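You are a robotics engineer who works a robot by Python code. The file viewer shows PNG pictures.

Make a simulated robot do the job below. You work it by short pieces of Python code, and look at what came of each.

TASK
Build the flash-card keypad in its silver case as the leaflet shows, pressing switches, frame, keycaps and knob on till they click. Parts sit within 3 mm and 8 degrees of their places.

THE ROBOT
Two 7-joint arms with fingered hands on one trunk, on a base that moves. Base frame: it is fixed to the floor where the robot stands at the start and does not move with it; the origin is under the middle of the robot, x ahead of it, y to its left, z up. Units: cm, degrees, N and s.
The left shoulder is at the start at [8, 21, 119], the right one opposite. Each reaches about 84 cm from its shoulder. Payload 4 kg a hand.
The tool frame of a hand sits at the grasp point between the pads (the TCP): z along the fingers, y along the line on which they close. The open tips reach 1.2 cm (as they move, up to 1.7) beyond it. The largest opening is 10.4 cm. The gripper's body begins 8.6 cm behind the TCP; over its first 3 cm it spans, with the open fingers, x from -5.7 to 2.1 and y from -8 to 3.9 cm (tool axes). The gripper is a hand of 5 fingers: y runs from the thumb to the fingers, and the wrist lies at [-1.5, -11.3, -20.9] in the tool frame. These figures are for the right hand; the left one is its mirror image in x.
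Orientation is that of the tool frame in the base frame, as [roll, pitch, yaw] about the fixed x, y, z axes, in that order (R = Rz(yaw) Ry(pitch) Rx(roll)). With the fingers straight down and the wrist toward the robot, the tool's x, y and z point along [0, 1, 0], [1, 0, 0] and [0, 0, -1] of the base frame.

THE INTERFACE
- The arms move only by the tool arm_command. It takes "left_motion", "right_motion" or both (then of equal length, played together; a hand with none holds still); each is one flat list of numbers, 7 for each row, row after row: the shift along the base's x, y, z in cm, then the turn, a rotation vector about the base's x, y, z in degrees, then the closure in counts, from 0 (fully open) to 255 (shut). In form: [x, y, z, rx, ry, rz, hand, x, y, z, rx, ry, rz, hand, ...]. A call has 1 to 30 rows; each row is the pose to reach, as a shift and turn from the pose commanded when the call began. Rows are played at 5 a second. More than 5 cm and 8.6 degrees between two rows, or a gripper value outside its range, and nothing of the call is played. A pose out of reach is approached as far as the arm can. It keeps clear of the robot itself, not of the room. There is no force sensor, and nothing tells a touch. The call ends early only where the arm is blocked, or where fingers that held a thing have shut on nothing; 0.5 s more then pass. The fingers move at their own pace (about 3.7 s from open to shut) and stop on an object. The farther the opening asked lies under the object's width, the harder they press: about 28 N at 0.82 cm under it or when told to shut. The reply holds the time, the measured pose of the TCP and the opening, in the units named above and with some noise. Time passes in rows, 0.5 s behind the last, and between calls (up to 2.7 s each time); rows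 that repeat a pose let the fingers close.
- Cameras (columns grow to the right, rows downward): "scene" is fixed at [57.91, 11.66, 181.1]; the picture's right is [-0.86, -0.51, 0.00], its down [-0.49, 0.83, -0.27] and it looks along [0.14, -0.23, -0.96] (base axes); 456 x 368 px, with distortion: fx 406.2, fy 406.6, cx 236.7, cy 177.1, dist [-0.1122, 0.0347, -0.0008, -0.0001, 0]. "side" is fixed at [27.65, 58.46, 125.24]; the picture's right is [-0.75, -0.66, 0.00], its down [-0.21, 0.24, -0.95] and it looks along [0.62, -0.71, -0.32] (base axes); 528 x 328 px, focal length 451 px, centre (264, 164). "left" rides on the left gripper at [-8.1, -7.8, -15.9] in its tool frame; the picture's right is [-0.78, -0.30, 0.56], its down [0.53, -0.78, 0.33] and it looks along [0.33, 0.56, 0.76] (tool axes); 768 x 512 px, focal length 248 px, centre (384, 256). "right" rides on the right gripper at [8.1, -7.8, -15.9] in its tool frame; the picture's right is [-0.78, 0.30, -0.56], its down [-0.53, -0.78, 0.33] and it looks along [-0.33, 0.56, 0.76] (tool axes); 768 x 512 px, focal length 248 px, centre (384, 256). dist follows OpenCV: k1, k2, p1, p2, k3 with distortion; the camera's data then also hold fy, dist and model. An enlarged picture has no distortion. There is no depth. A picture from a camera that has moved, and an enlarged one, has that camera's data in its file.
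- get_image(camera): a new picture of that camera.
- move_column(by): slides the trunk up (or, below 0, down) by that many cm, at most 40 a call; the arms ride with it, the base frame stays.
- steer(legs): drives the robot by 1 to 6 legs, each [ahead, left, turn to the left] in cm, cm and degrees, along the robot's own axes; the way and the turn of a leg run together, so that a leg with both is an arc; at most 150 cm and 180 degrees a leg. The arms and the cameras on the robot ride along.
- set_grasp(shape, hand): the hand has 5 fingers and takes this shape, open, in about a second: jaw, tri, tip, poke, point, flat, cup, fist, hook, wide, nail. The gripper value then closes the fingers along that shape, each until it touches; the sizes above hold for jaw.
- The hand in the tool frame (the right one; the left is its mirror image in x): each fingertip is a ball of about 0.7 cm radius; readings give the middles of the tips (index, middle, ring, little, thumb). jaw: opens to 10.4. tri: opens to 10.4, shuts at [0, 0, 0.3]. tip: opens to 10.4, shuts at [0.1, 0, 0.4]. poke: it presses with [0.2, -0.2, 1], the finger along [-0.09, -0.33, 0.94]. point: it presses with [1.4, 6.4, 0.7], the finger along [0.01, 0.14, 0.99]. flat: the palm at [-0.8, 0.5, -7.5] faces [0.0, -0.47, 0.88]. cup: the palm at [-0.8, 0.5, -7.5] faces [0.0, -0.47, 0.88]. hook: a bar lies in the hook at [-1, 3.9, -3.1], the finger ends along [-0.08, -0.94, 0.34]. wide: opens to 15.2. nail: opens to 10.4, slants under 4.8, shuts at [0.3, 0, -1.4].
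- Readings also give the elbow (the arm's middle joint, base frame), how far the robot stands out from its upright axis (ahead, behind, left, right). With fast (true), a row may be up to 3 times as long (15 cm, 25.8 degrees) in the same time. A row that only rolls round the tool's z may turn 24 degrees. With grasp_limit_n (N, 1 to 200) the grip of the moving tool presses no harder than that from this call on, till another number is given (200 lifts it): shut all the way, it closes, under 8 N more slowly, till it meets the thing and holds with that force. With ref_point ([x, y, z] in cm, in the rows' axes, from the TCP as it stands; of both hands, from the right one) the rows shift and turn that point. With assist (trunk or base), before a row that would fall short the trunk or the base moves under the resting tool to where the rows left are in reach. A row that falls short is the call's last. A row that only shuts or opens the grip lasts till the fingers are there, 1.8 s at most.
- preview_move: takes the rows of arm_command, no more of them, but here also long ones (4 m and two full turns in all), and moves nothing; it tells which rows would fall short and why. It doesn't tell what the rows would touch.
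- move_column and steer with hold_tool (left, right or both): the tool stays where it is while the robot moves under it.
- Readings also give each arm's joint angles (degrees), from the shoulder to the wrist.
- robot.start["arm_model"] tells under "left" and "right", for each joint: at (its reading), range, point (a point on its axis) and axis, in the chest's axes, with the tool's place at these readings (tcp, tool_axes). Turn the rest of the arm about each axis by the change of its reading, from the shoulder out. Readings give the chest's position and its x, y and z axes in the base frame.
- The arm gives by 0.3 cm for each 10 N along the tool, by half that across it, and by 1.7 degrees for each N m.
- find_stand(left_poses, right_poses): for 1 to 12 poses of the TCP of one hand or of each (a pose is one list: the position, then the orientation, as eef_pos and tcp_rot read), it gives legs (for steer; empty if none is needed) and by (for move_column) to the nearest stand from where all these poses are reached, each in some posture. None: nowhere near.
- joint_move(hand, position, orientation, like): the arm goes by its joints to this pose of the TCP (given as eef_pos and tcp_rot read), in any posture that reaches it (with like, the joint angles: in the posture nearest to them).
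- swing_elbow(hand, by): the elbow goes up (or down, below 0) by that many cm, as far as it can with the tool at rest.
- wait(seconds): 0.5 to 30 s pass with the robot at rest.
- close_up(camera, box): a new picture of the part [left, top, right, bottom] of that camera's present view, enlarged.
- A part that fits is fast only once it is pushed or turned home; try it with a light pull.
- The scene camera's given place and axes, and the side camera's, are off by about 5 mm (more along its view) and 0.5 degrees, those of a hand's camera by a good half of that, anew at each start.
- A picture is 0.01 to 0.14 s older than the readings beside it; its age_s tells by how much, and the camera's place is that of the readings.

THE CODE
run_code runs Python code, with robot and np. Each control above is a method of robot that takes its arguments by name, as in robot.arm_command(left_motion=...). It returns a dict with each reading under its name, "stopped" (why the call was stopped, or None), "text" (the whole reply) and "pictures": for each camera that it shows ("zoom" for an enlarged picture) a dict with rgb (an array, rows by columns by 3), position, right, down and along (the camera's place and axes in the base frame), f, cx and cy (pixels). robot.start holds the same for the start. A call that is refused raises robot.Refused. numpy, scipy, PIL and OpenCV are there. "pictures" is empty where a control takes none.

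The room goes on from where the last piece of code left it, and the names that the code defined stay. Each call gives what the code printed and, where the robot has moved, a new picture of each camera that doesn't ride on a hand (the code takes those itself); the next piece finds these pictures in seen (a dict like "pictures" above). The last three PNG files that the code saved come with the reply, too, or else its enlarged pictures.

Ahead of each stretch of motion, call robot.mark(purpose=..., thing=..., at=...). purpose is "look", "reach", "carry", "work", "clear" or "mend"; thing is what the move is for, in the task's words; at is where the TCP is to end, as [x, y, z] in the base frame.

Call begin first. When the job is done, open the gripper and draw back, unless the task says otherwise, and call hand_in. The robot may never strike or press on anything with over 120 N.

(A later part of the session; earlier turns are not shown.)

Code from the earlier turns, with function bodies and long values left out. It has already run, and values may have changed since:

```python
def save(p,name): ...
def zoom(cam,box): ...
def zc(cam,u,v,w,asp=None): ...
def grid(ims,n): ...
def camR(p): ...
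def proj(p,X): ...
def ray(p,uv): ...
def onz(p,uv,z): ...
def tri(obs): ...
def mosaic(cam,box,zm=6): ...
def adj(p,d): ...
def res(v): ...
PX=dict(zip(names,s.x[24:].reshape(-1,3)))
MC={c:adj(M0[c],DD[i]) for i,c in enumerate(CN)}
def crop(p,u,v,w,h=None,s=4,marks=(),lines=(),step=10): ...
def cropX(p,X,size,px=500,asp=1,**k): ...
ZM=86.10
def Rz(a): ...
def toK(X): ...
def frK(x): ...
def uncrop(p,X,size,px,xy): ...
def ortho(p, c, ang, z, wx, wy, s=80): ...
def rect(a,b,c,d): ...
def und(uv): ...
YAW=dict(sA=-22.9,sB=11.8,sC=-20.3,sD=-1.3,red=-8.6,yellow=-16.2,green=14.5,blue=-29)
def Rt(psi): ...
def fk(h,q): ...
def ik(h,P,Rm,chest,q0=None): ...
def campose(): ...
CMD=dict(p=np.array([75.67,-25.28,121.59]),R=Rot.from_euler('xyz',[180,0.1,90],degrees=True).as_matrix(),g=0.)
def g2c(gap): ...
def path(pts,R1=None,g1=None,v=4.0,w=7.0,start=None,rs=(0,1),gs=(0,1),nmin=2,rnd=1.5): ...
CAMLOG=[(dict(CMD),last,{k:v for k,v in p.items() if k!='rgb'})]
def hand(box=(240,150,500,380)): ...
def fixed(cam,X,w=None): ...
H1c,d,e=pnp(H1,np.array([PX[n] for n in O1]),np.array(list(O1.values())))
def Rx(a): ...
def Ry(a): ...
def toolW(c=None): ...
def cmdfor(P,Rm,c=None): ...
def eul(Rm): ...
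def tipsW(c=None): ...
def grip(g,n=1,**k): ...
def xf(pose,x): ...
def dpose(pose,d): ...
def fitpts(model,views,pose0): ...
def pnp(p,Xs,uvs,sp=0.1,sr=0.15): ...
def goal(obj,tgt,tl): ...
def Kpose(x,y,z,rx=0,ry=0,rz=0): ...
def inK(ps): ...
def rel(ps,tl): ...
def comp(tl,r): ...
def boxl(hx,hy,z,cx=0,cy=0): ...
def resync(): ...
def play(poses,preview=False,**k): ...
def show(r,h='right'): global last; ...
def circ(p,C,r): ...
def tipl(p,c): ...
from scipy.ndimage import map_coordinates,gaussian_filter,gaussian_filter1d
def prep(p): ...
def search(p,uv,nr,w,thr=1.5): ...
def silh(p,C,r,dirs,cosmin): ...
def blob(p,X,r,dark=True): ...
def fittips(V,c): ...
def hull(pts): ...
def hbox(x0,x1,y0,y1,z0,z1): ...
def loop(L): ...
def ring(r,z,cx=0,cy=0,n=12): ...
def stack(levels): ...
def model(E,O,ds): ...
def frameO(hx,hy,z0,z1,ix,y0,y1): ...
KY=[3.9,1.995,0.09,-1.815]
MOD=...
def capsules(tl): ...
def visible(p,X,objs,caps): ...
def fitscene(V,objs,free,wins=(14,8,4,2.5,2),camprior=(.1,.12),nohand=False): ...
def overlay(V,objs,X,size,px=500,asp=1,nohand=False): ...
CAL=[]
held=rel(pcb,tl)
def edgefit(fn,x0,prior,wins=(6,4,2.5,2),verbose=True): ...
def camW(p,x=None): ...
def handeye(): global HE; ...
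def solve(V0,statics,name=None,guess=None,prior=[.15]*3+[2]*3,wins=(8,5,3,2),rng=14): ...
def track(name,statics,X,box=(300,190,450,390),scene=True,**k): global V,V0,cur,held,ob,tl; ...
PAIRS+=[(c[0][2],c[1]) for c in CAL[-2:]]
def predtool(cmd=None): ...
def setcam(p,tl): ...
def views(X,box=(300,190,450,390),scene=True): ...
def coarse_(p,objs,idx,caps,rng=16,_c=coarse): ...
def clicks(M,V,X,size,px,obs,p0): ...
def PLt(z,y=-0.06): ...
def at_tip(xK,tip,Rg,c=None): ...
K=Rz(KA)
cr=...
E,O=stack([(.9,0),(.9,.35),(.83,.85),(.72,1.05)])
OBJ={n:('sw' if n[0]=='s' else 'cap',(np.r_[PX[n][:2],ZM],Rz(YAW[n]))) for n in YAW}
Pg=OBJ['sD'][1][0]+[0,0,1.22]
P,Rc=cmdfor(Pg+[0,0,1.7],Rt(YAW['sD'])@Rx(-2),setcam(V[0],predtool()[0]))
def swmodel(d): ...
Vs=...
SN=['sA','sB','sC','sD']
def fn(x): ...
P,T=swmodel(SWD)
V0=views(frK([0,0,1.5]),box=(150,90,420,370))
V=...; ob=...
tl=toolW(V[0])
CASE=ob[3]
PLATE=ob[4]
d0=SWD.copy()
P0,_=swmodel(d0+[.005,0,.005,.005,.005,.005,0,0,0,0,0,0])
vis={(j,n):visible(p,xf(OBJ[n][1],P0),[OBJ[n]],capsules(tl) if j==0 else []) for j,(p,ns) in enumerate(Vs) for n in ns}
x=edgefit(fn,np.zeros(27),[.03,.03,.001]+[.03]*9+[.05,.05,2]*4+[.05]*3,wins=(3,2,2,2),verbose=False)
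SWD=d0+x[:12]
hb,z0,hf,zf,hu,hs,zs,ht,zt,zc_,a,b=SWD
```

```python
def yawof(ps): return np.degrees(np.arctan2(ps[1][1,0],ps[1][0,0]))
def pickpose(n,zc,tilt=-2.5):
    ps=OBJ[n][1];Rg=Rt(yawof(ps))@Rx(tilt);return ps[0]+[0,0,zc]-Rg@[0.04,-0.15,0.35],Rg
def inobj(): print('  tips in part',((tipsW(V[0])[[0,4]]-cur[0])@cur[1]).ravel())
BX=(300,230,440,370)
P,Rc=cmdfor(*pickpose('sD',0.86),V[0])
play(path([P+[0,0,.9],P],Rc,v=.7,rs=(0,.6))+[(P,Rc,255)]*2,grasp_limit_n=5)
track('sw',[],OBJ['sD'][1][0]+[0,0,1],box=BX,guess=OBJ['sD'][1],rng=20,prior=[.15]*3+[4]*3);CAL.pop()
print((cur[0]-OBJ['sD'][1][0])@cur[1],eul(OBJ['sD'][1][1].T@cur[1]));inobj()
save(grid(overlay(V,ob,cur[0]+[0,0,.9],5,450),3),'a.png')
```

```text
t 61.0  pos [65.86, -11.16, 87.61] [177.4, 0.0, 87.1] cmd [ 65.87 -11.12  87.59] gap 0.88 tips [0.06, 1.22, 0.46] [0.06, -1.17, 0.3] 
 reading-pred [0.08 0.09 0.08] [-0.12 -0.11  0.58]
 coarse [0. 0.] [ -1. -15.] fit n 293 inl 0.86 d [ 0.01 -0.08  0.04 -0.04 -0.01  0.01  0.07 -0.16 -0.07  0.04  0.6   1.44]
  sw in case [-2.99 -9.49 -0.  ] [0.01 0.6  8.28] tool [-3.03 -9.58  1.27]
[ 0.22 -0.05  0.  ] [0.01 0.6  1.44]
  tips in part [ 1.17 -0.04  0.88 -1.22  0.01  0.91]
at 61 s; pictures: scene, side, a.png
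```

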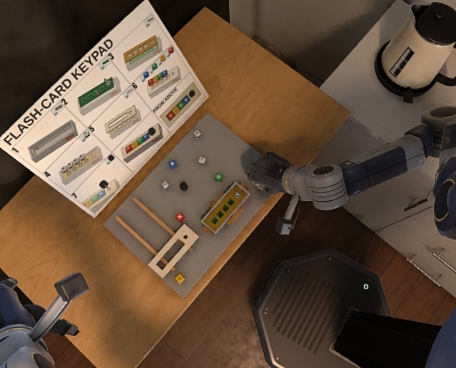

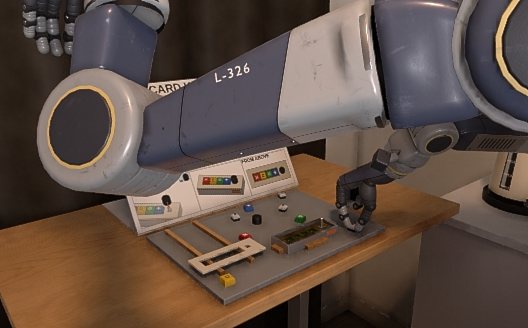

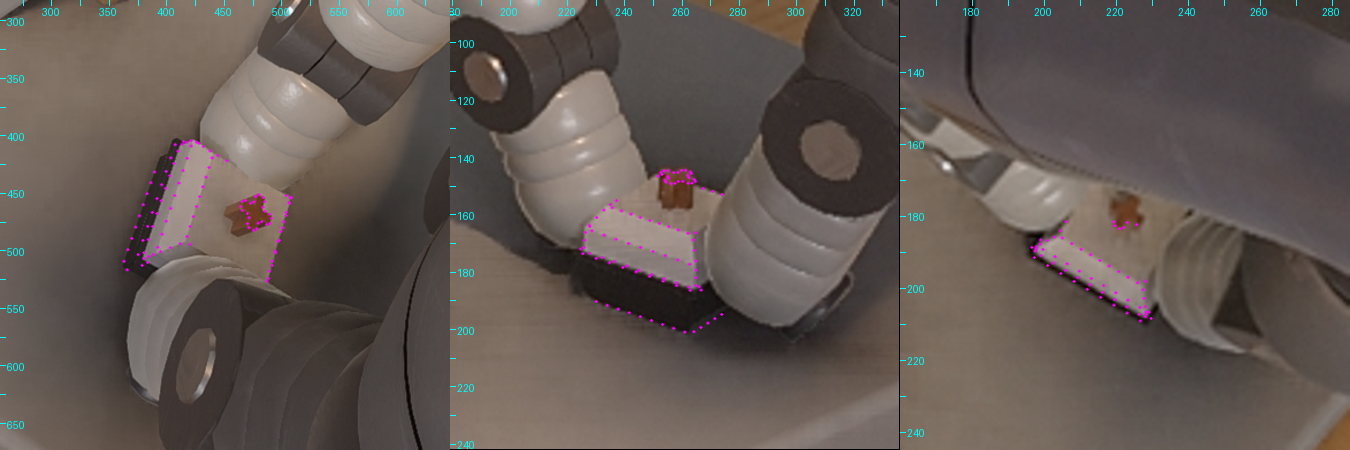

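```python
def hole(i,z): ps=PLATE[1];return (np.r_[xf(ps,[0,KY[i],0])[:2],ZM+z],Rz(yawof(ps)))
def carry(tgt,ztop,thing,v=3.0):
    P,Rc=goal(cur,tgt,tl);p0=CMD['p'].copy();up=ZM+ztop-cur[0][2]
    robot.mark(purpose='carry',thing=thing,at=[float(x) for x in P-[0,0,.6]])
    a=[(p0+[0,0,.35],CMD['R'],255)]
    play(a+path([p0+[0,0,up],np.r_[P[:2],p0[2]+up],P],Rc,v=v,w=6,rs=(.15,.85),start=a[-1],rnd=1.3))
carry(hole(3,1.85),4.0,'switch',v=2.4)
ST=[CASE,PLATE];BK=(270,190,440,380)
track('sw',ST,hole(3,2.3)[0],box=BK,rng=20,prior=[.15]*3+[4]*3);inobj();print('target',inK(hole(3,1.85)))
save(grid(overlay(V,ob,cur[0]+[0,0,.4],6,560),3),'a.png')
```

```text
t 63.3  pos [70.28, -3.88, 89.34] [177.1, -0.2, 78.4] cmd [70.18 -4.04 89.44] gap 0.88 tips [0.06, 1.22, 0.46] [0.06, -1.17, 0.3] 
 reading-pred [-0.08  0.24  0.05] [0.   0.14 0.02]
 coarse [5. 1.] [-2.  0.] fit n 495 inl 0.84 d [-0.02  0.04  0.05 -0.01 -0.04 -0.07 -0.03  0.03  0.05 -0.15  0.46 -0.28]
  sw in case [-0.1  -1.52  1.81] [-0.16  0.57 -0.59] tool [-0.15 -1.61  3.11]
  tips in part [ 1.18 -0.06  0.91 -1.21 -0.01  0.92]
target (array([ 0.03, -1.77,  1.85]), array([ 0.  ,  0.  , -0.08]))
at 63 s; pictures: scene, side, a.png
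```

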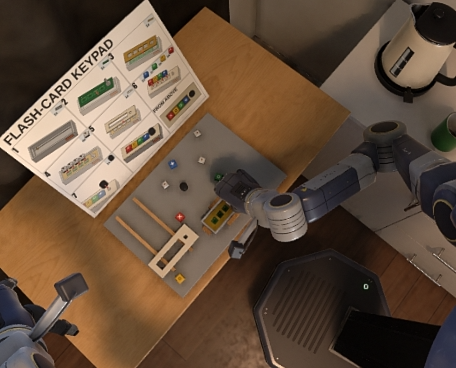

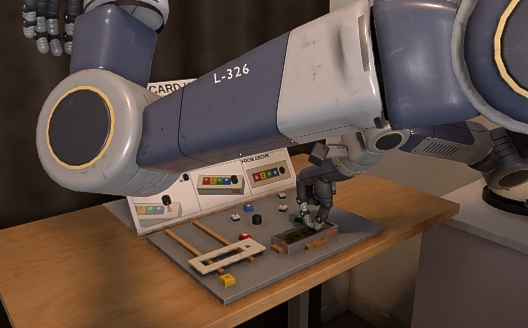

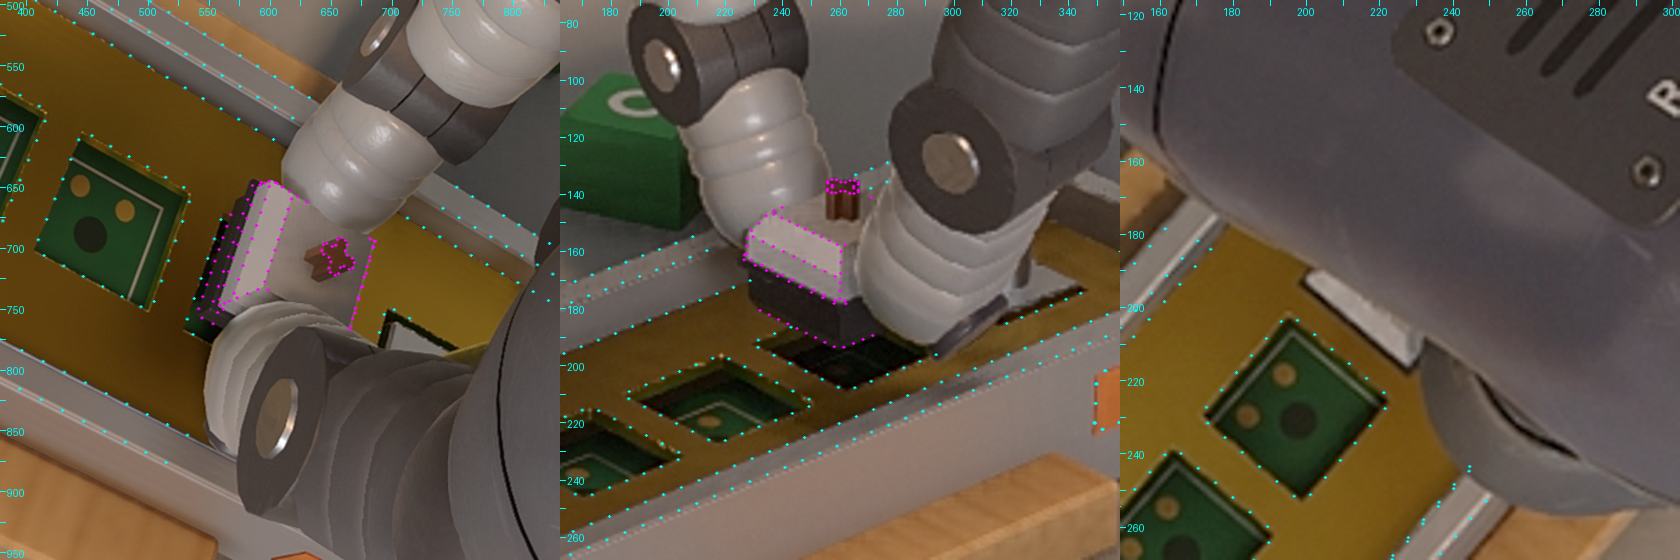

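```python
def step(tgt,n=3,g=255):
    P,Rc=goal(cur,tgt,tl);dz=CMD['p'][2]-P[2]
    play([(P+[0,0,dz*f],Rc,g) for f in {1:[0],2:[.6,0],3:[.8,.35,0],4:[.9,.6,.25,0]}[n]])
def trk(name,X,**k):
    track(name,ST,X,box=BK,**{**dict(rng=14,prior=[.15]*3+[4]*3),**k});inobj()
step(hole(3,1.40),2)
trk('sw',hole(3,2.3)[0]);print('target',inK(hole(3,1.4)))
save(grid(overlay(V[:2],ob,cur[0]+[0,0,.4],6,560),2),'a.png')
```

```text
t 64.0  pos [70.19, -4.24, 88.83] [176.3, -0.1, 78.9] cmd [70.25 -4.32 89.03] gap 0.88 tips [0.06, 1.22, 0.46] [0.06, -1.17, 0.3] 
 reading-pred [-0.06 -0.09 -0.02] [-0.29  0.08  0.14]
 coarse [-8.  1.] [0. 0.] fit n 489 inl 0.8 d [ 0.   -0.   -0.02  0.01 -0.01  0.03  0.05 -0.04 -0.1   0.05 -0.15  0.13]
  sw in case [ 0.12 -1.89  1.36] [-0.05 -0.13  0.11] tool [ 0.01 -1.95  2.73]
  tips in part [ 1.14 -0.02  0.99 -1.25  0.02  1.  ]
target (array([ 0.03, -1.77,  1.4 ]), array([ 0.  ,  0.  , -0.08]))
at 64 s; pictures: scene, side, a.png
```

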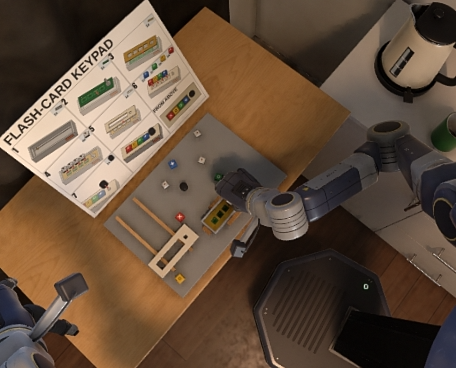

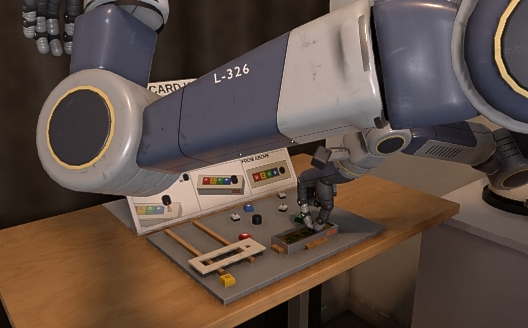

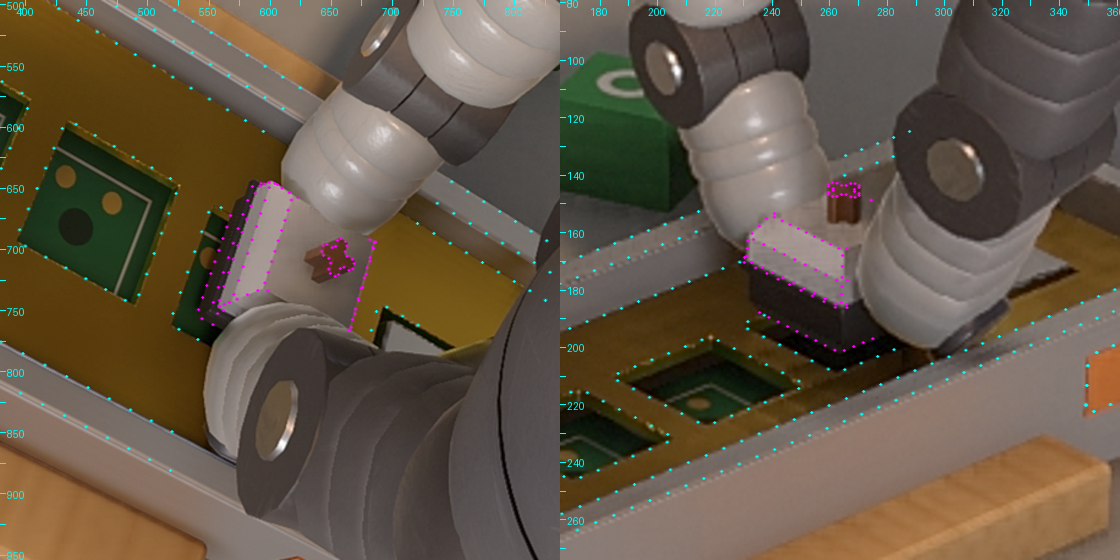

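```python
def rayscan(V,objs,k,rng=.3):
    """slide object k along the hand camera's ray to where the other views agree best"""
    m,ps=objs[k];d=ps[0]+[0,0,.7]-V[0]['position'];d/=np.linalg.norm(d);caps=capsules(toolW(V[0]));ts=np.arange(-rng,rng+.001,.01);sc=np.zeros(len(ts))
    for p in V[1:]:
        v=visible(p,xf(ps,MOD[m]['P']),objs,caps)
        if v.sum()<12: continue
        g=prep(p);gy,gx=np.gradient(g,axis=(0,1));X=xf(ps,MOD[m]['P'][v]);uv=proj(p,X);tg=proj(p,X+.01*MOD[m]['T'][v]@ps[1].T)-uv;tg/=np.linalg.norm(tg,axis=1,keepdims=True)
        for i,t in enumerate(ts):
            q=(proj(p,X+t*d)-.5)[:,::-1].T
            e=np.stack([map_coordinates(gx[...,c],q,order=1)*tg[:,1]-map_coordinates(gy[...,c],q,order=1)*tg[:,0] for c in range(3)],1);sc[i]+=np.linalg.norm(e,axis=1).sum()
    sc=gaussian_filter1d(sc,2);t=ts[sc.argmax()];return t,(ps[0]+t*d,ps[1])
def trk(name,X,**k):
    global cur,held
    track(name,ST,X,box=BK,**{**dict(rng=14,prior=[.06]*3+[4]*3),**k})
    t,cur=rayscan(V[:2],ob,len(ob)-1);ob[-1]=(name,cur);held=rel(cur,tl);print('  ray',round(t,2),'->',*inK(cur));inobj()
t,cur=rayscan(V[:2],ob,2);print(t,inK(cur));held=rel(cur,tl);inobj();ob[-1]=('sw',cur)
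print('plate check',rayscan(V[:2],ob,1)[0])
save(grid(overlay(V[1:],ob,cur[0]+[0,0,.6],4,500),2),'a.png')
```

```text
-0.009999999999999731 (array([ 0.12, -1.89,  1.37]), array([-0.05, -0.13,  0.11]))
  tips in part [ 1.15 -0.03  0.98 -1.25  0.02  0.99]
plate check -0.009999999999999731
at 64 s; pictures: a.png
```

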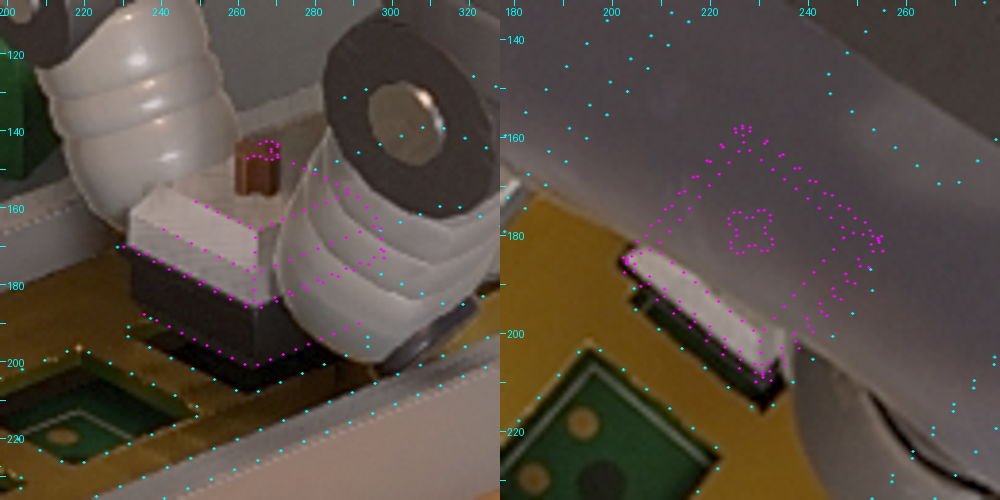

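```python
cur=(frK([0.09,-1.86,1.42]),cur[1]);held=rel(cur,tl)
step(hole(3,1.0),4)
trk('sw',hole(3,2.3)[0])
save(grid(overlay(V,ob,cur[0]+[0,0,.6],5,520),3),'a.png')
```

```text
t 65.1  pos [70.15, -4.14, 88.75] [176.2, -0.2, 78.8] cmd [70.22 -4.23 88.61] gap 0.82 tips [-0.04, 1.31, 0.38] [-0.07, -1.15, 0.25] 
 reading-pred [0.05 0.05 0.26] [-0.13 -0.33  0.24]
 coarse [-5.  3.] [ 0. -4.] fit n 493 inl 0.76 d [-0.06  0.07  0.14 -0.08  0.02  0.03 -0.06  0.06  0.11  0.87  0.37 -1.6 ]
  sw in case [ 0.06 -1.73  1.21] [ 0.76  0.39 -1.59] tool [-0.06 -1.85  2.54]
  ray -0.01 -> [ 0.06 -1.72  1.22] [ 0.76  0.39 -1.59]
  tips in part [ 1.21 -0.15  1.04 -1.25 -0.2   1.  ]
at 65 s; pictures: scene, side, a.png
```

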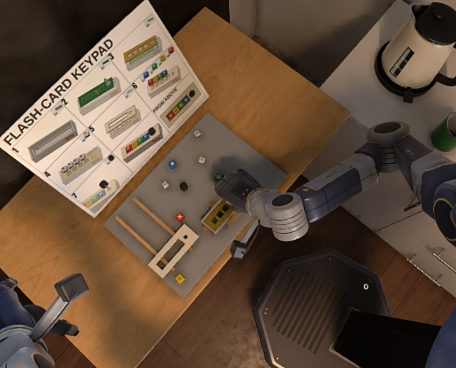

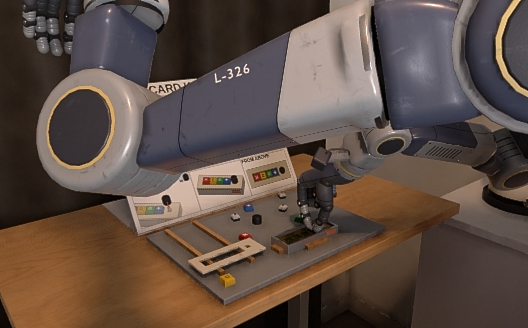

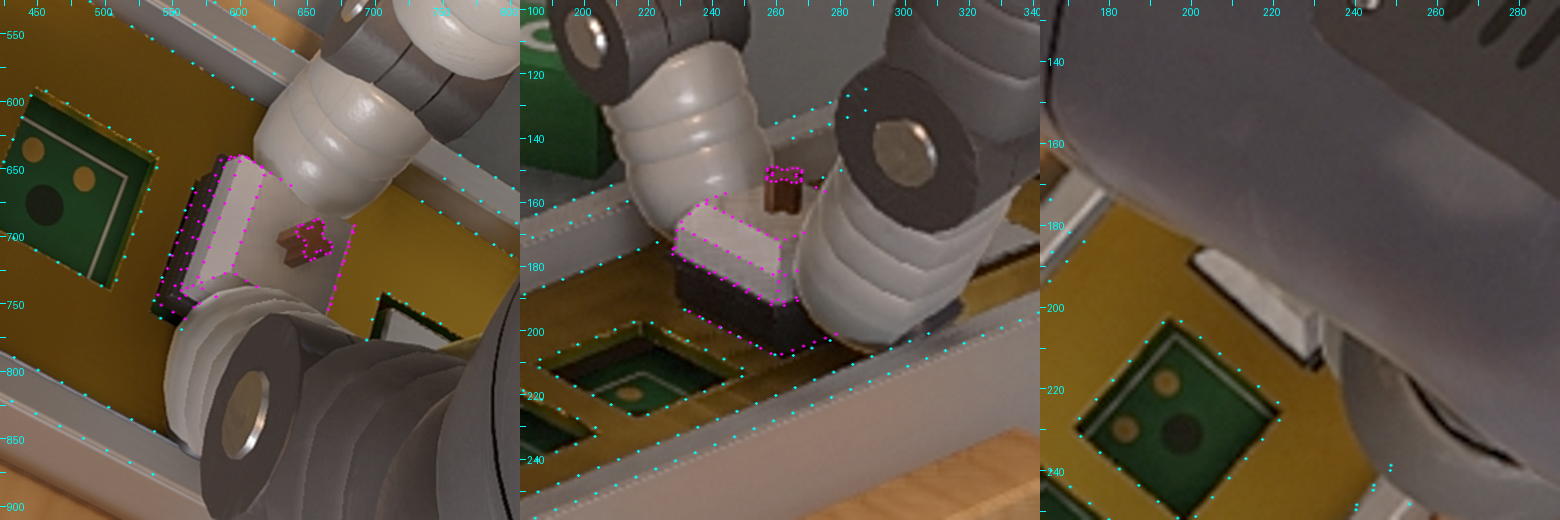

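```python
p0=CMD['p'].copy()
robot.mark(purpose='clear',thing='switch',at=[float(x) for x in tl[0]+[0,0,1]])
play([(p0+[0,0,.18],CMD['R'],g2c(1.75)),(p0+[0,0,.2],CMD['R'],g2c(1.75)),(p0+[0,0,.25],CMD['R'],g2c(1.75))])
trk('sw',hole(3,2.3)[0],guess=hole(3,0.85),rng=20,prior=[.2]*3+[6]*3)
save(grid(overlay(V,ob,cur[0]+[0,0,.9],5,520),3),'a.png')
```

```text
t 66.1  pos [70.2, -4.17, 88.8] [176.3, -0.2, 78.8] cmd [70.22 -4.23 88.86] gap 1.77 tips [-0.03, 1.35, 0.37] [-0.01, -1.28, 0.22] 
 reading-pred [ 0.02  0.07 -0.26] [-0.02  0.05  0.15]
 coarse [-1.  0.] [20. 10.] fit n 446 inl 0.72 d [ 0.03 -0.03 -0.14  0.04 -0.01 -0.   -0.07  0.03  0.01 -2.26  2.13 -1.11]
  sw in case [-0.07 -2.04  0.97] [-2.62  1.66 -1.23] tool [-0.02 -1.87  2.63]
  ray -0.02 -> [-0.08 -2.03  0.98] [-2.62  1.66 -1.23]
  tips in part [ 1.38  0.08  1.41 -1.25  0.09  1.32]
at 66 s; pictures: scene, side, a.png
```

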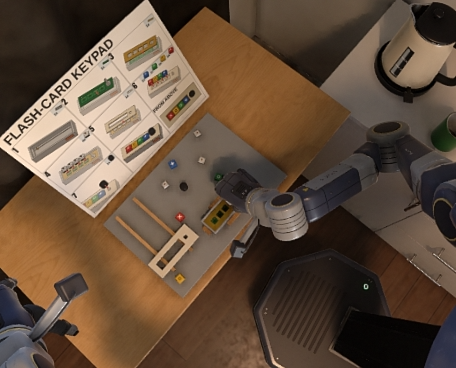

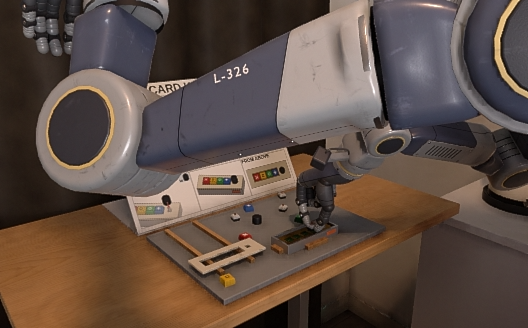

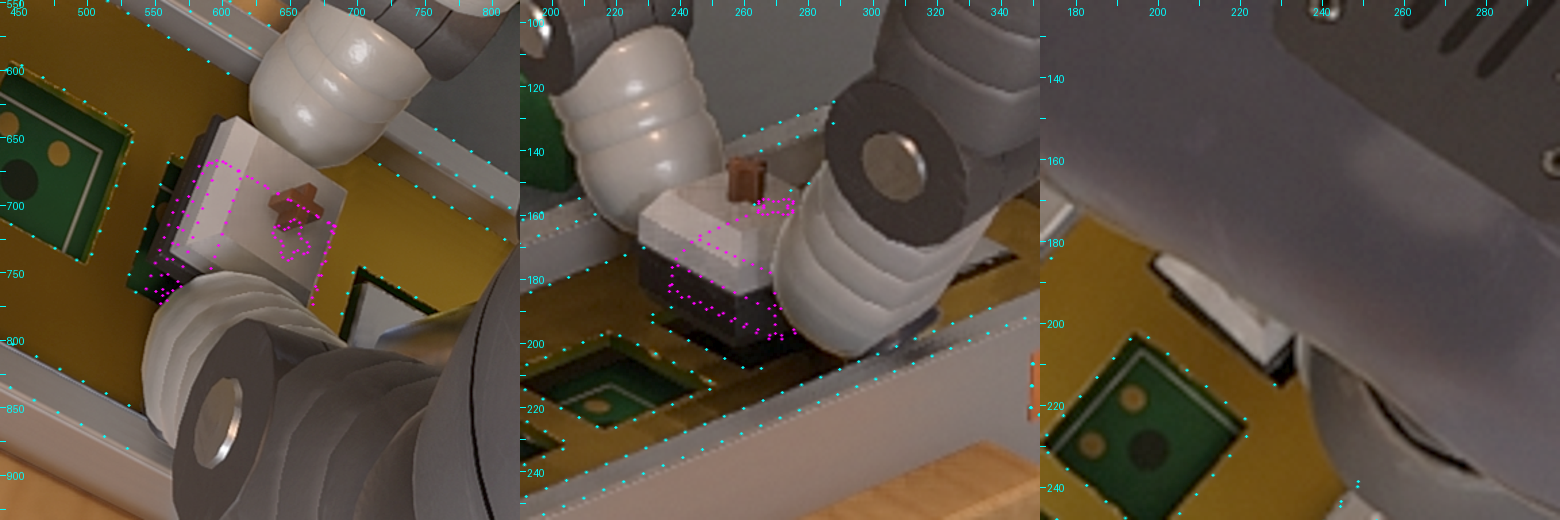

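```python
CAL.pop()
trk('sw',hole(3,2.3)[0],guess=(frK([0.15,-1.8,1.4]),hole(3,0)[1]),rng=20,prior=[.1]*3+[6]*3)
print(toK(tipsW(V[0])[[0,4]]))
save(grid(overlay(V,ob,cur[0]+[0,0,.6],5,520)+[cropX(p,cur[0]+[0,0,.6],5,520,lines=tipl(p,V[0])) for p in V],3),'a.png')
```

```text
reading-pred [ 0.02  0.07 -0.25] [-0.02  0.05  0.15]
 coarse [ 0. -3.] [3. 1.] fit n 516 inl 0.83 d [ 0.06 -0.02 -0.13  0.02 -0.05  0.01  0.03  0.08 -0.02  0.87 -0.94 -3.18]
  sw in case [ 0.17 -1.75  1.4 ] [ 1.04 -0.74 -3.27] tool [-0.01 -1.87  2.62]
  ray 0.0 -> [ 0.17 -1.75  1.4 ] [ 1.04 -0.74 -3.27]
  tips in part [ 1.21 -0.08  0.92 -1.42 -0.17  0.94]
[[ 1.36 -1.92  2.33]
 [-1.28 -1.86  2.32]]
at 66 s; pictures: a.png
```

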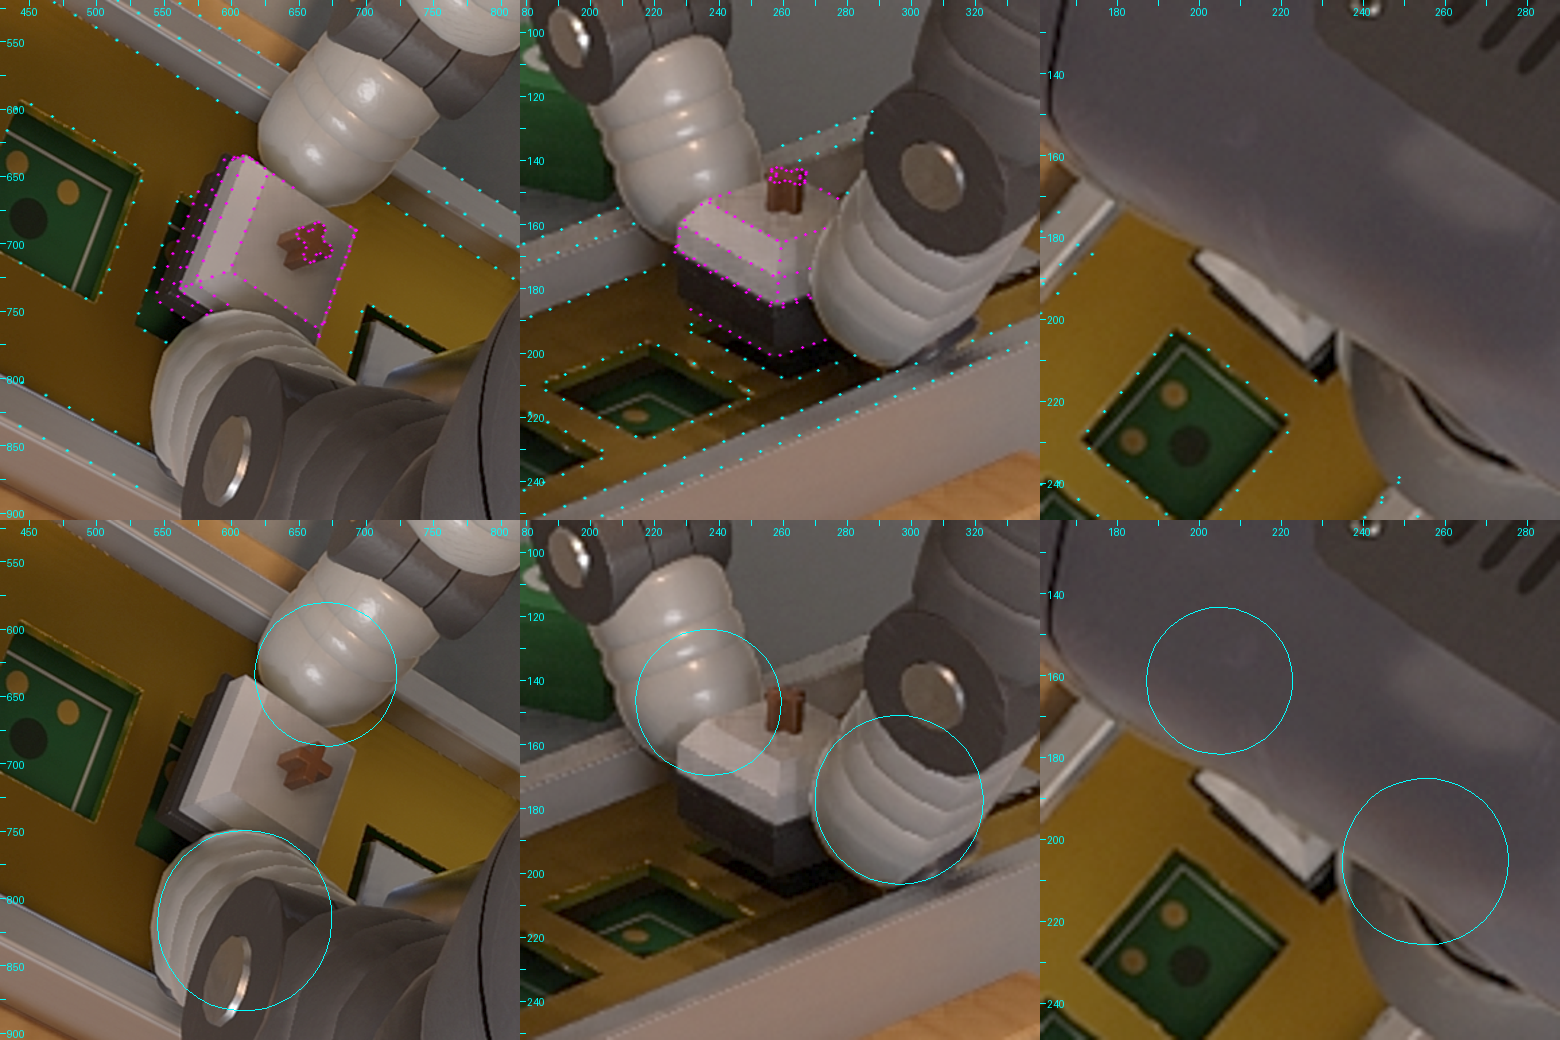

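```python
robot.mark(purpose='mend',thing='switch',at=[float(x) for x in tl[0]+[0,0,.2]])
p0=CMD['p'].copy();held=rel((cur[0]+K@[-.17,0,0],cur[1]),tl)
play([(p0,CMD['R'],g2c(1.28)),(p0+[0,0,.22],Rz(2)@CMD['R'],g2c(1.28))])
trk('sw',hole(3,2.3)[0],rng=20,prior=[.1]*3+[6]*3);print(toK(tipsW(V[0])[[0,4]]))
save(grid(overlay(V,ob,cur[0]+[0,0,.6],5,450),3),'a.png')
```

```text
t 67.5  pos [70.17, -4.32, 88.91] [176.2, -0.3, 80.9] cmd [70.22 -4.23 89.08] gap 1.82 tips [0.16, 1.29, 0.29] [0.03, -1.24, 0.2] 
 reading-pred [-0.02 -0.05 -0.16] [ 0.14 -0.07  0.11]
 coarse [-3. -6.] [-1. -5.] fit n 525 inl 0.72 d [ 0.03 -0.05 -0.18  0.07 -0.19 -0.05  0.12 -0.04 -0.13 -0.91 -2.94  2.85]
  sw in case [ 0.12 -1.81  1.48] [ 0.72 -3.81  1.65] tool [ 0.01 -1.98  2.65]
  ray -0.01 -> [ 0.11 -1.8   1.49] [ 0.72 -3.81  1.65]
  tips in part [ 1.26 -0.02  0.88 -1.27 -0.12  0.96]
[[ 1.32 -1.8   2.45]
 [-1.21 -1.97  2.37]]
at 67 s; pictures: scene, side, a.png
```

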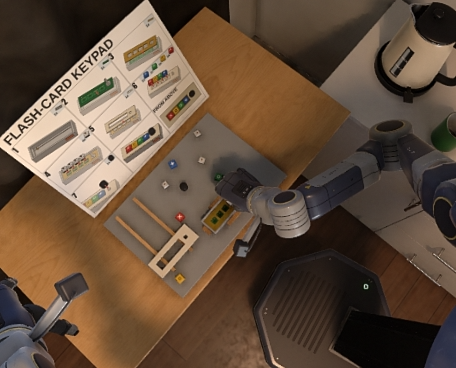

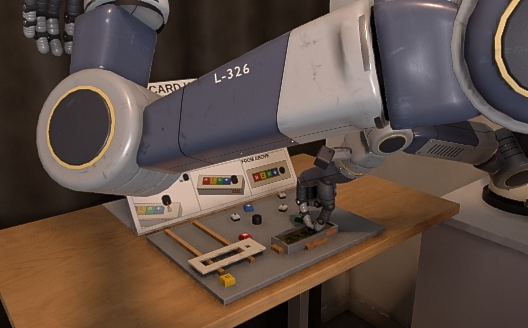

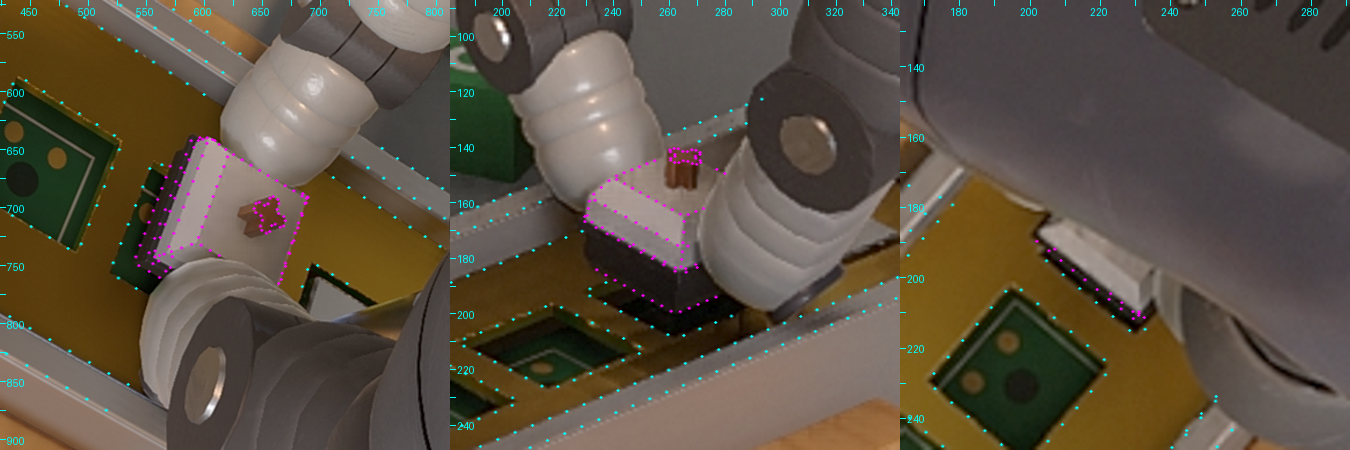

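```python
t=hole(3,1.6);step((t[0],t[1]@Ry(-1)),1,g=CMD['g'])
trk('sw',hole(3,2.3)[0]);print(toK(tipsW(V[0])[[0,4]]))
save(grid(overlay(V,ob,cur[0]+[0,0,.6],5,450),3),'a.png')
```

```text
t 68.2  pos [70.27, -4.17, 88.97] [179.3, 0.5, 78.8] cmd [70.2  -4.18 89.19] gap 1.54 tips [0.16, 1.29, 0.29] [0.06, -1.25, 0.23] 
 reading-pred [-0.06  0.21  0.06] [-0.    0.52 -0.05]
 coarse [4. 3.] [-1. -2.] fit n 518 inl 0.81 d [ 0.03  0.02  0.   -0.01  0.06 -0.21 -0.03 -0.05 -0.12  0.56  2.86 -1.96]
  sw in case [ 0.03 -1.72  1.47] [-0.05  2.11 -2.06] tool [-0.02 -1.85  2.75]
  ray 0.0 -> [ 0.03 -1.72  1.47] [-0.05  2.11 -2.06]
  tips in part [ 1.2   0.05  1.05 -1.34 -0.1   0.99]
[[ 1.27 -1.72  2.48]
 [-1.27 -1.78  2.5 ]]
at 68 s; pictures: scene, side, a.png
```

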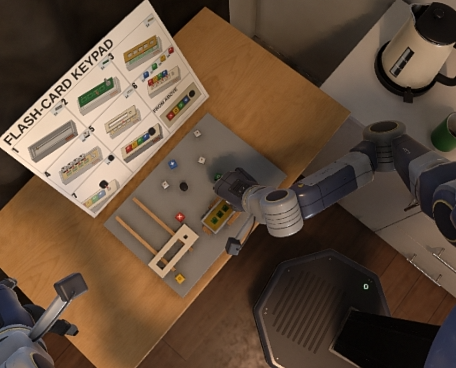

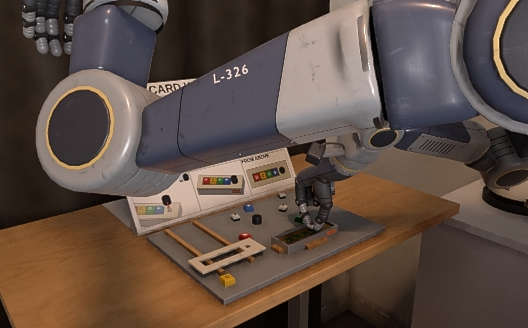

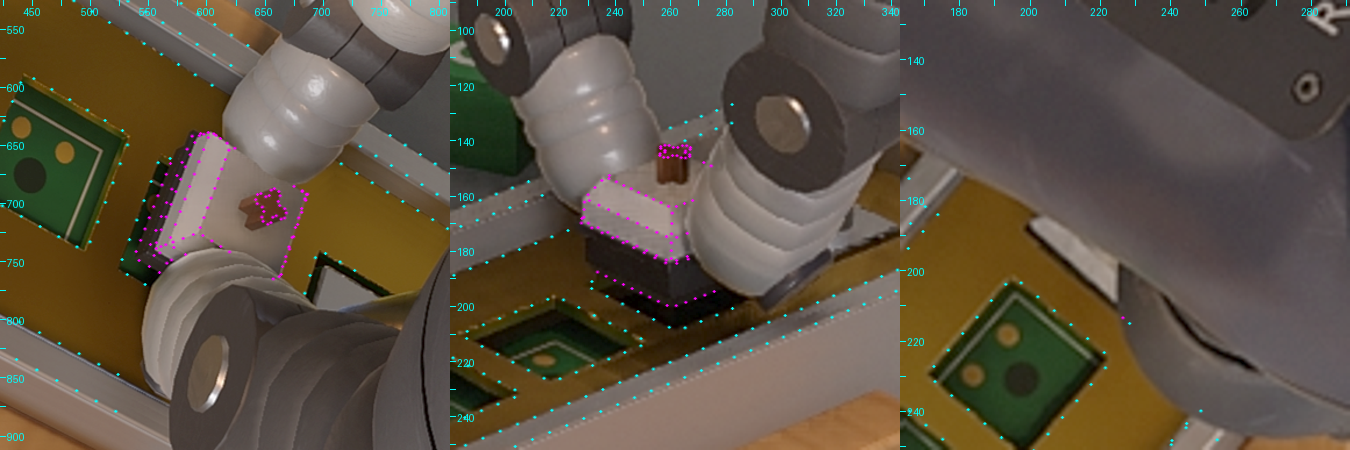

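```python
robot.mark(purpose='clear',thing='switch',at=[float(x) for x in tl[0]+[0,0,.3]])
p0=CMD['p']+K@[0,-.03,0];Rc=Rz(1)@CMD['R']
play([(p0,Rc,CMD['g']),(p0,Rc,g2c(2.2)),(p0+[0,0,.2],Rc,g2c(2.5))])
trk('sw',hole(3,2.3)[0],guess=hole(3,0.9),rng=20,prior=[.15]*3+[6]*3);print(toK(tipsW(V[0])[[0,4]]))
save(grid(overlay(V,ob,hole(3,1.8)[0],5,450),3),'a.png')
```

```text
t 69.7  pos [70.11, -4.15, 89.27] [179.3, 0.6, 80.0] cmd [70.19 -4.21 89.39] gap 2.47 tips [0.05, 1.84, 0.38] [-0.01, -2.11, 0.3] 
 reading-pred [-0.01  0.05  0.02] [-0.    0.08  0.21]
 coarse [-2.  2.] [1. 0.] fit n 593 inl 0.8 d [-0.03  0.04  0.06 -0.11  0.05  0.11 -0.01 -0.01  0.02 -0.12  0.06 -0.01]
  sw in case [ 0.03 -1.8   0.92] [-0.13  0.04 -0.1 ] tool [-0.03 -1.87  3.06]
  ray 0.0 -> [ 0.03 -1.8   0.92] [-0.13  0.04 -0.1 ]
  tips in part [ 1.78 -0.02  1.78 -2.17 -0.1   1.81]
[[ 1.82 -1.81  2.7 ]
 [-2.13 -1.89  2.73]]
at 70 s; pictures: scene, side, a.png
```

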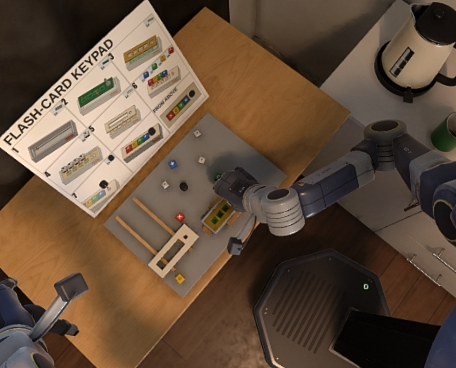

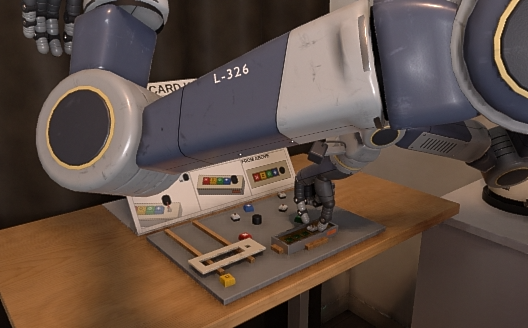

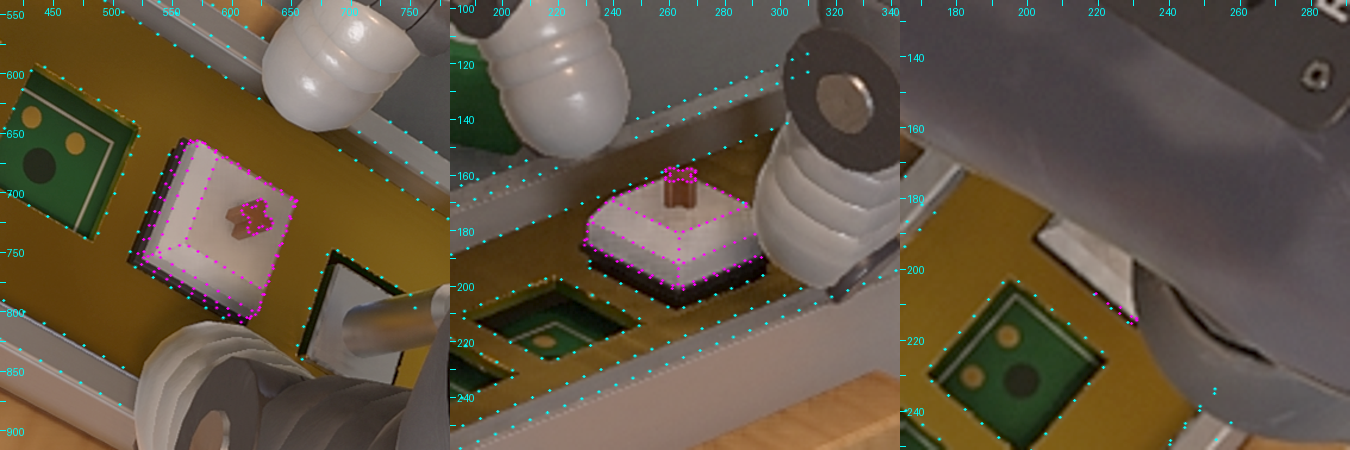

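```python
SW={3:('sw',cur)};PAIRS+=[(c[0][2],c[1]) for c in CAL[-6:]];handeye()
OFFK=(CMD['p']-tl[0],CMD['R']@tl[1].T)
def reach(n,thing,zc,gap,ztop=5.2,tilt=-1.5,hover=1.5,extra=[]):
    Pg,Rg=pickpose(n,zc,tilt);t0=predtool()[0];P,Rc=cmdfor(Pg+[0,0,hover],Rg,setcam(V[0],t0));p0=CMD['p'].copy();zt=p0[2]+ZM+ztop-t0[0][2]
    robot.mark(purpose='reach',thing=thing,at=[float(x) for x in Pg])
    play(path(([np.r_[p0[:2],zt]] if zt>p0[2]+.3 else [])+[np.r_[P[:2],zt],P],Rc,g2c(gap),v=3.2,w=7,rs=(.1,.9),gs=(.15,1),rnd=1.5))
    track(None,[OBJ[n]]+extra,Pg,box=(280,210,440,370),scene=False)
    print('  tips',((tipsW(V[0])[[0,4]]-OBJ[n][1][0])@OBJ[n][1][1]).ravel())
def pickpose(n,zc,tilt=-1.5):
    ps=OBJ[n][1];Rg=Rt(yawof(ps))@Rx(tilt);return ps[0]+[0,0,zc]-Rg@[0.05,-0.04,0.36],Rg
def pick(n,zc,tilt=-1.5,N=5):
    global cur,held
    P,Rc=cmdfor(*pickpose(n,zc,tilt),V[0])
    play(path([P+[0,0,.9],P],Rc,v=.7,rs=(0,.6))+[(P,Rc,255)]*2,grasp_limit_n=N)
    track(OBJ[n][0],[],OBJ[n][1][0]+[0,0,1],box=BX,guess=OBJ[n][1],rng=20,prior=[.15,.15,.05]+[4]*3);CAL.pop()
    print('  moved',(cur[0]-OBJ[n][1][0])@cur[1],eul(OBJ[n][1][1].T@cur[1]));inobj()
reach('sB','switch',0.92,2.6,extra=[OBJ['green'],OBJ['blue']]);im=overlay(V[:1],ob,OBJ['sB'][1][0]+[0,0,.9],6,400)
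save(grid(im+[cropX(V[1],OBJ['sB'][1][0]+[0,0,1.5],6,400,lines=tipl(V[1],V[0]))],2),'a.png')
```

```text
HE [-0.43  0.06 -0.02 -0.05  0.27 -0.12  0.03 -0.29  0.59 -0.54 -0.    0.21] rms 0.99
t 71.7  pos [81.92, -9.75, 89.1] [178.2, -0.5, 102.1] cmd [81.71 -9.77 89.12] gap 2.74 tips [0.05, 1.97, 0.42] [-0.01, -2.11, 0.3] 
 reading-pred [0.13 0.12 0.1 ] [ 0.49 -0.08 -0.04]
 coarse [-3. -2.] None fit n 380 inl 0.67 d [ 0.04  0.05 -0.1  -0.15 -0.04 -0.16]
  tool [81.5  -9.77 88.87] [178.2   -0.19 102.08] in case [12.4  -5.3   2.77]
  tips [ 2.11 -0.03  2.41 -1.97 -0.08  2.4 ]
at 72 s; pictures: scene, side, a.png
```

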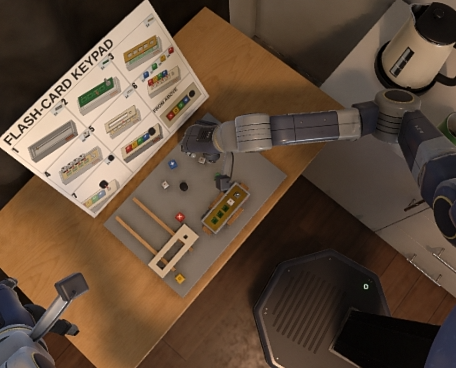

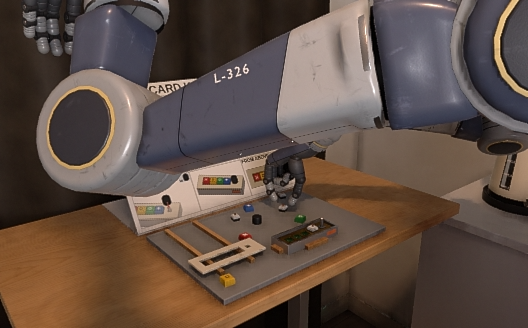

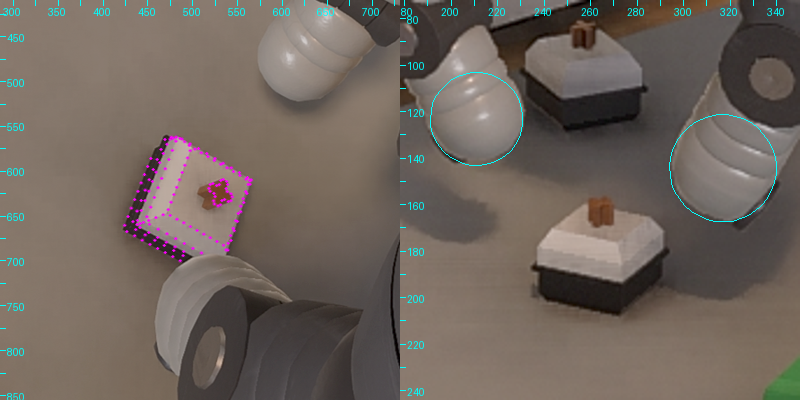

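```python
def carry(tgt,ztop,thing,v=3.0):
    Rg=tgt[1]@held[1].T;Pg=tgt[0]-Rg@held[0];P=Pg+OFFK[0];Rc=OFFK[1]@Rg;p0=CMD['p'].copy();up=ZM+ztop-cur[0][2]
    robot.mark(purpose='carry',thing=thing,at=[float(x) for x in Pg-[0,0,.4]])
    a=[(p0+[0,0,.35],CMD['R'],255)]
    play(a+path([p0+[0,0,up],np.r_[P[:2],p0[2]+up],P],Rc,v=v,w=6,rs=(.15,.85),start=a[-1],rnd=1.3))
def okgrip(lo=.7,hi=1.05):
    t=(tipsW(V[0])[[0,4]]-cur[0])@cur[1];return (np.abs(t[:,1])<.3).all() and (t[:,2]>lo).all() and (t[:,2]<hi).all()
pick('sB',0.9);im=overlay(V[:1],ob,cur[0]+[0,0,.9],5,450)
if okgrip():
    carry(hole(2,2.0),3.3,'switch',v=2.6);ST=[CASE,PLATE]+list(SW.values())
    trk('sw',hole(2,2.3)[0],rng=20);print('target',inK(hole(2,2.0)))
    im+=overlay(V[:2],ob,cur[0]+[0,0,.4],5,450)
save(grid(im,3),'a.png')
```

```text
t 74.3  pos [81.63, -9.75, 87.49] [178.7, -0.4, 102.6] cmd [81.61 -9.77 87.61] gap 0.98 tips [0.13, 1.02, 0.43] [-0.06, -1.44, 0.29] 
 reading-pred [-0.06  0.04  0.07] [0.36 0.31 0.28]
 coarse [0. 0.] [-10.  12.] fit n 331 inl 0.81 d [-0.07 -0.06  0.02 -0.02  0.03  0.   -0.12 -0.03  0.12 -0.09  0.24  1.6 ]
  sw in case [11.98 -5.37 -0.01] [-0.03  0.26 24.07] tool [12.23 -5.39  1.28]
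  moved [-0.28  0.02 -0.01] [-0.03  0.26  1.6 ]
  tips in part [ 1.25 -0.02  0.89 -1.22 -0.14  0.96]
t 76.8  pos [70.74, -2.4, 89.7] [178.4, -0.6, 78.6] cmd [70.8  -2.41 89.63] gap 0.97 tips [0.13, 1.02, 0.43] [-0.06, -1.44, 0.29] 
 reading-pred [-0.2   0.04 -0.08] [0.05 0.09 0.63]
 coarse [-7. -7.] [-1.  0.] fit n 494 inl 0.84 d [-0.04  0.04  0.08 -0.04  0.01  0.04 -0.06  0.05  0.11 -0.15  1.09 -0.43]
  sw in case [-0.09  0.08  2.07] [-0.1   0.97 -0.19] tool [ 0.15 -0.07  3.35]
  ray -0.01 -> [-0.1   0.08  2.08] [-0.1   0.97 -0.19]
  tips in part [ 1.27 -0.04  0.89 -1.2  -0.18  0.92]
target (array([0.04, 0.13, 2.  ]), array([ 0.  ,  0.  , -0.08]))
at 77 s; pictures: scene, side, a.png
```

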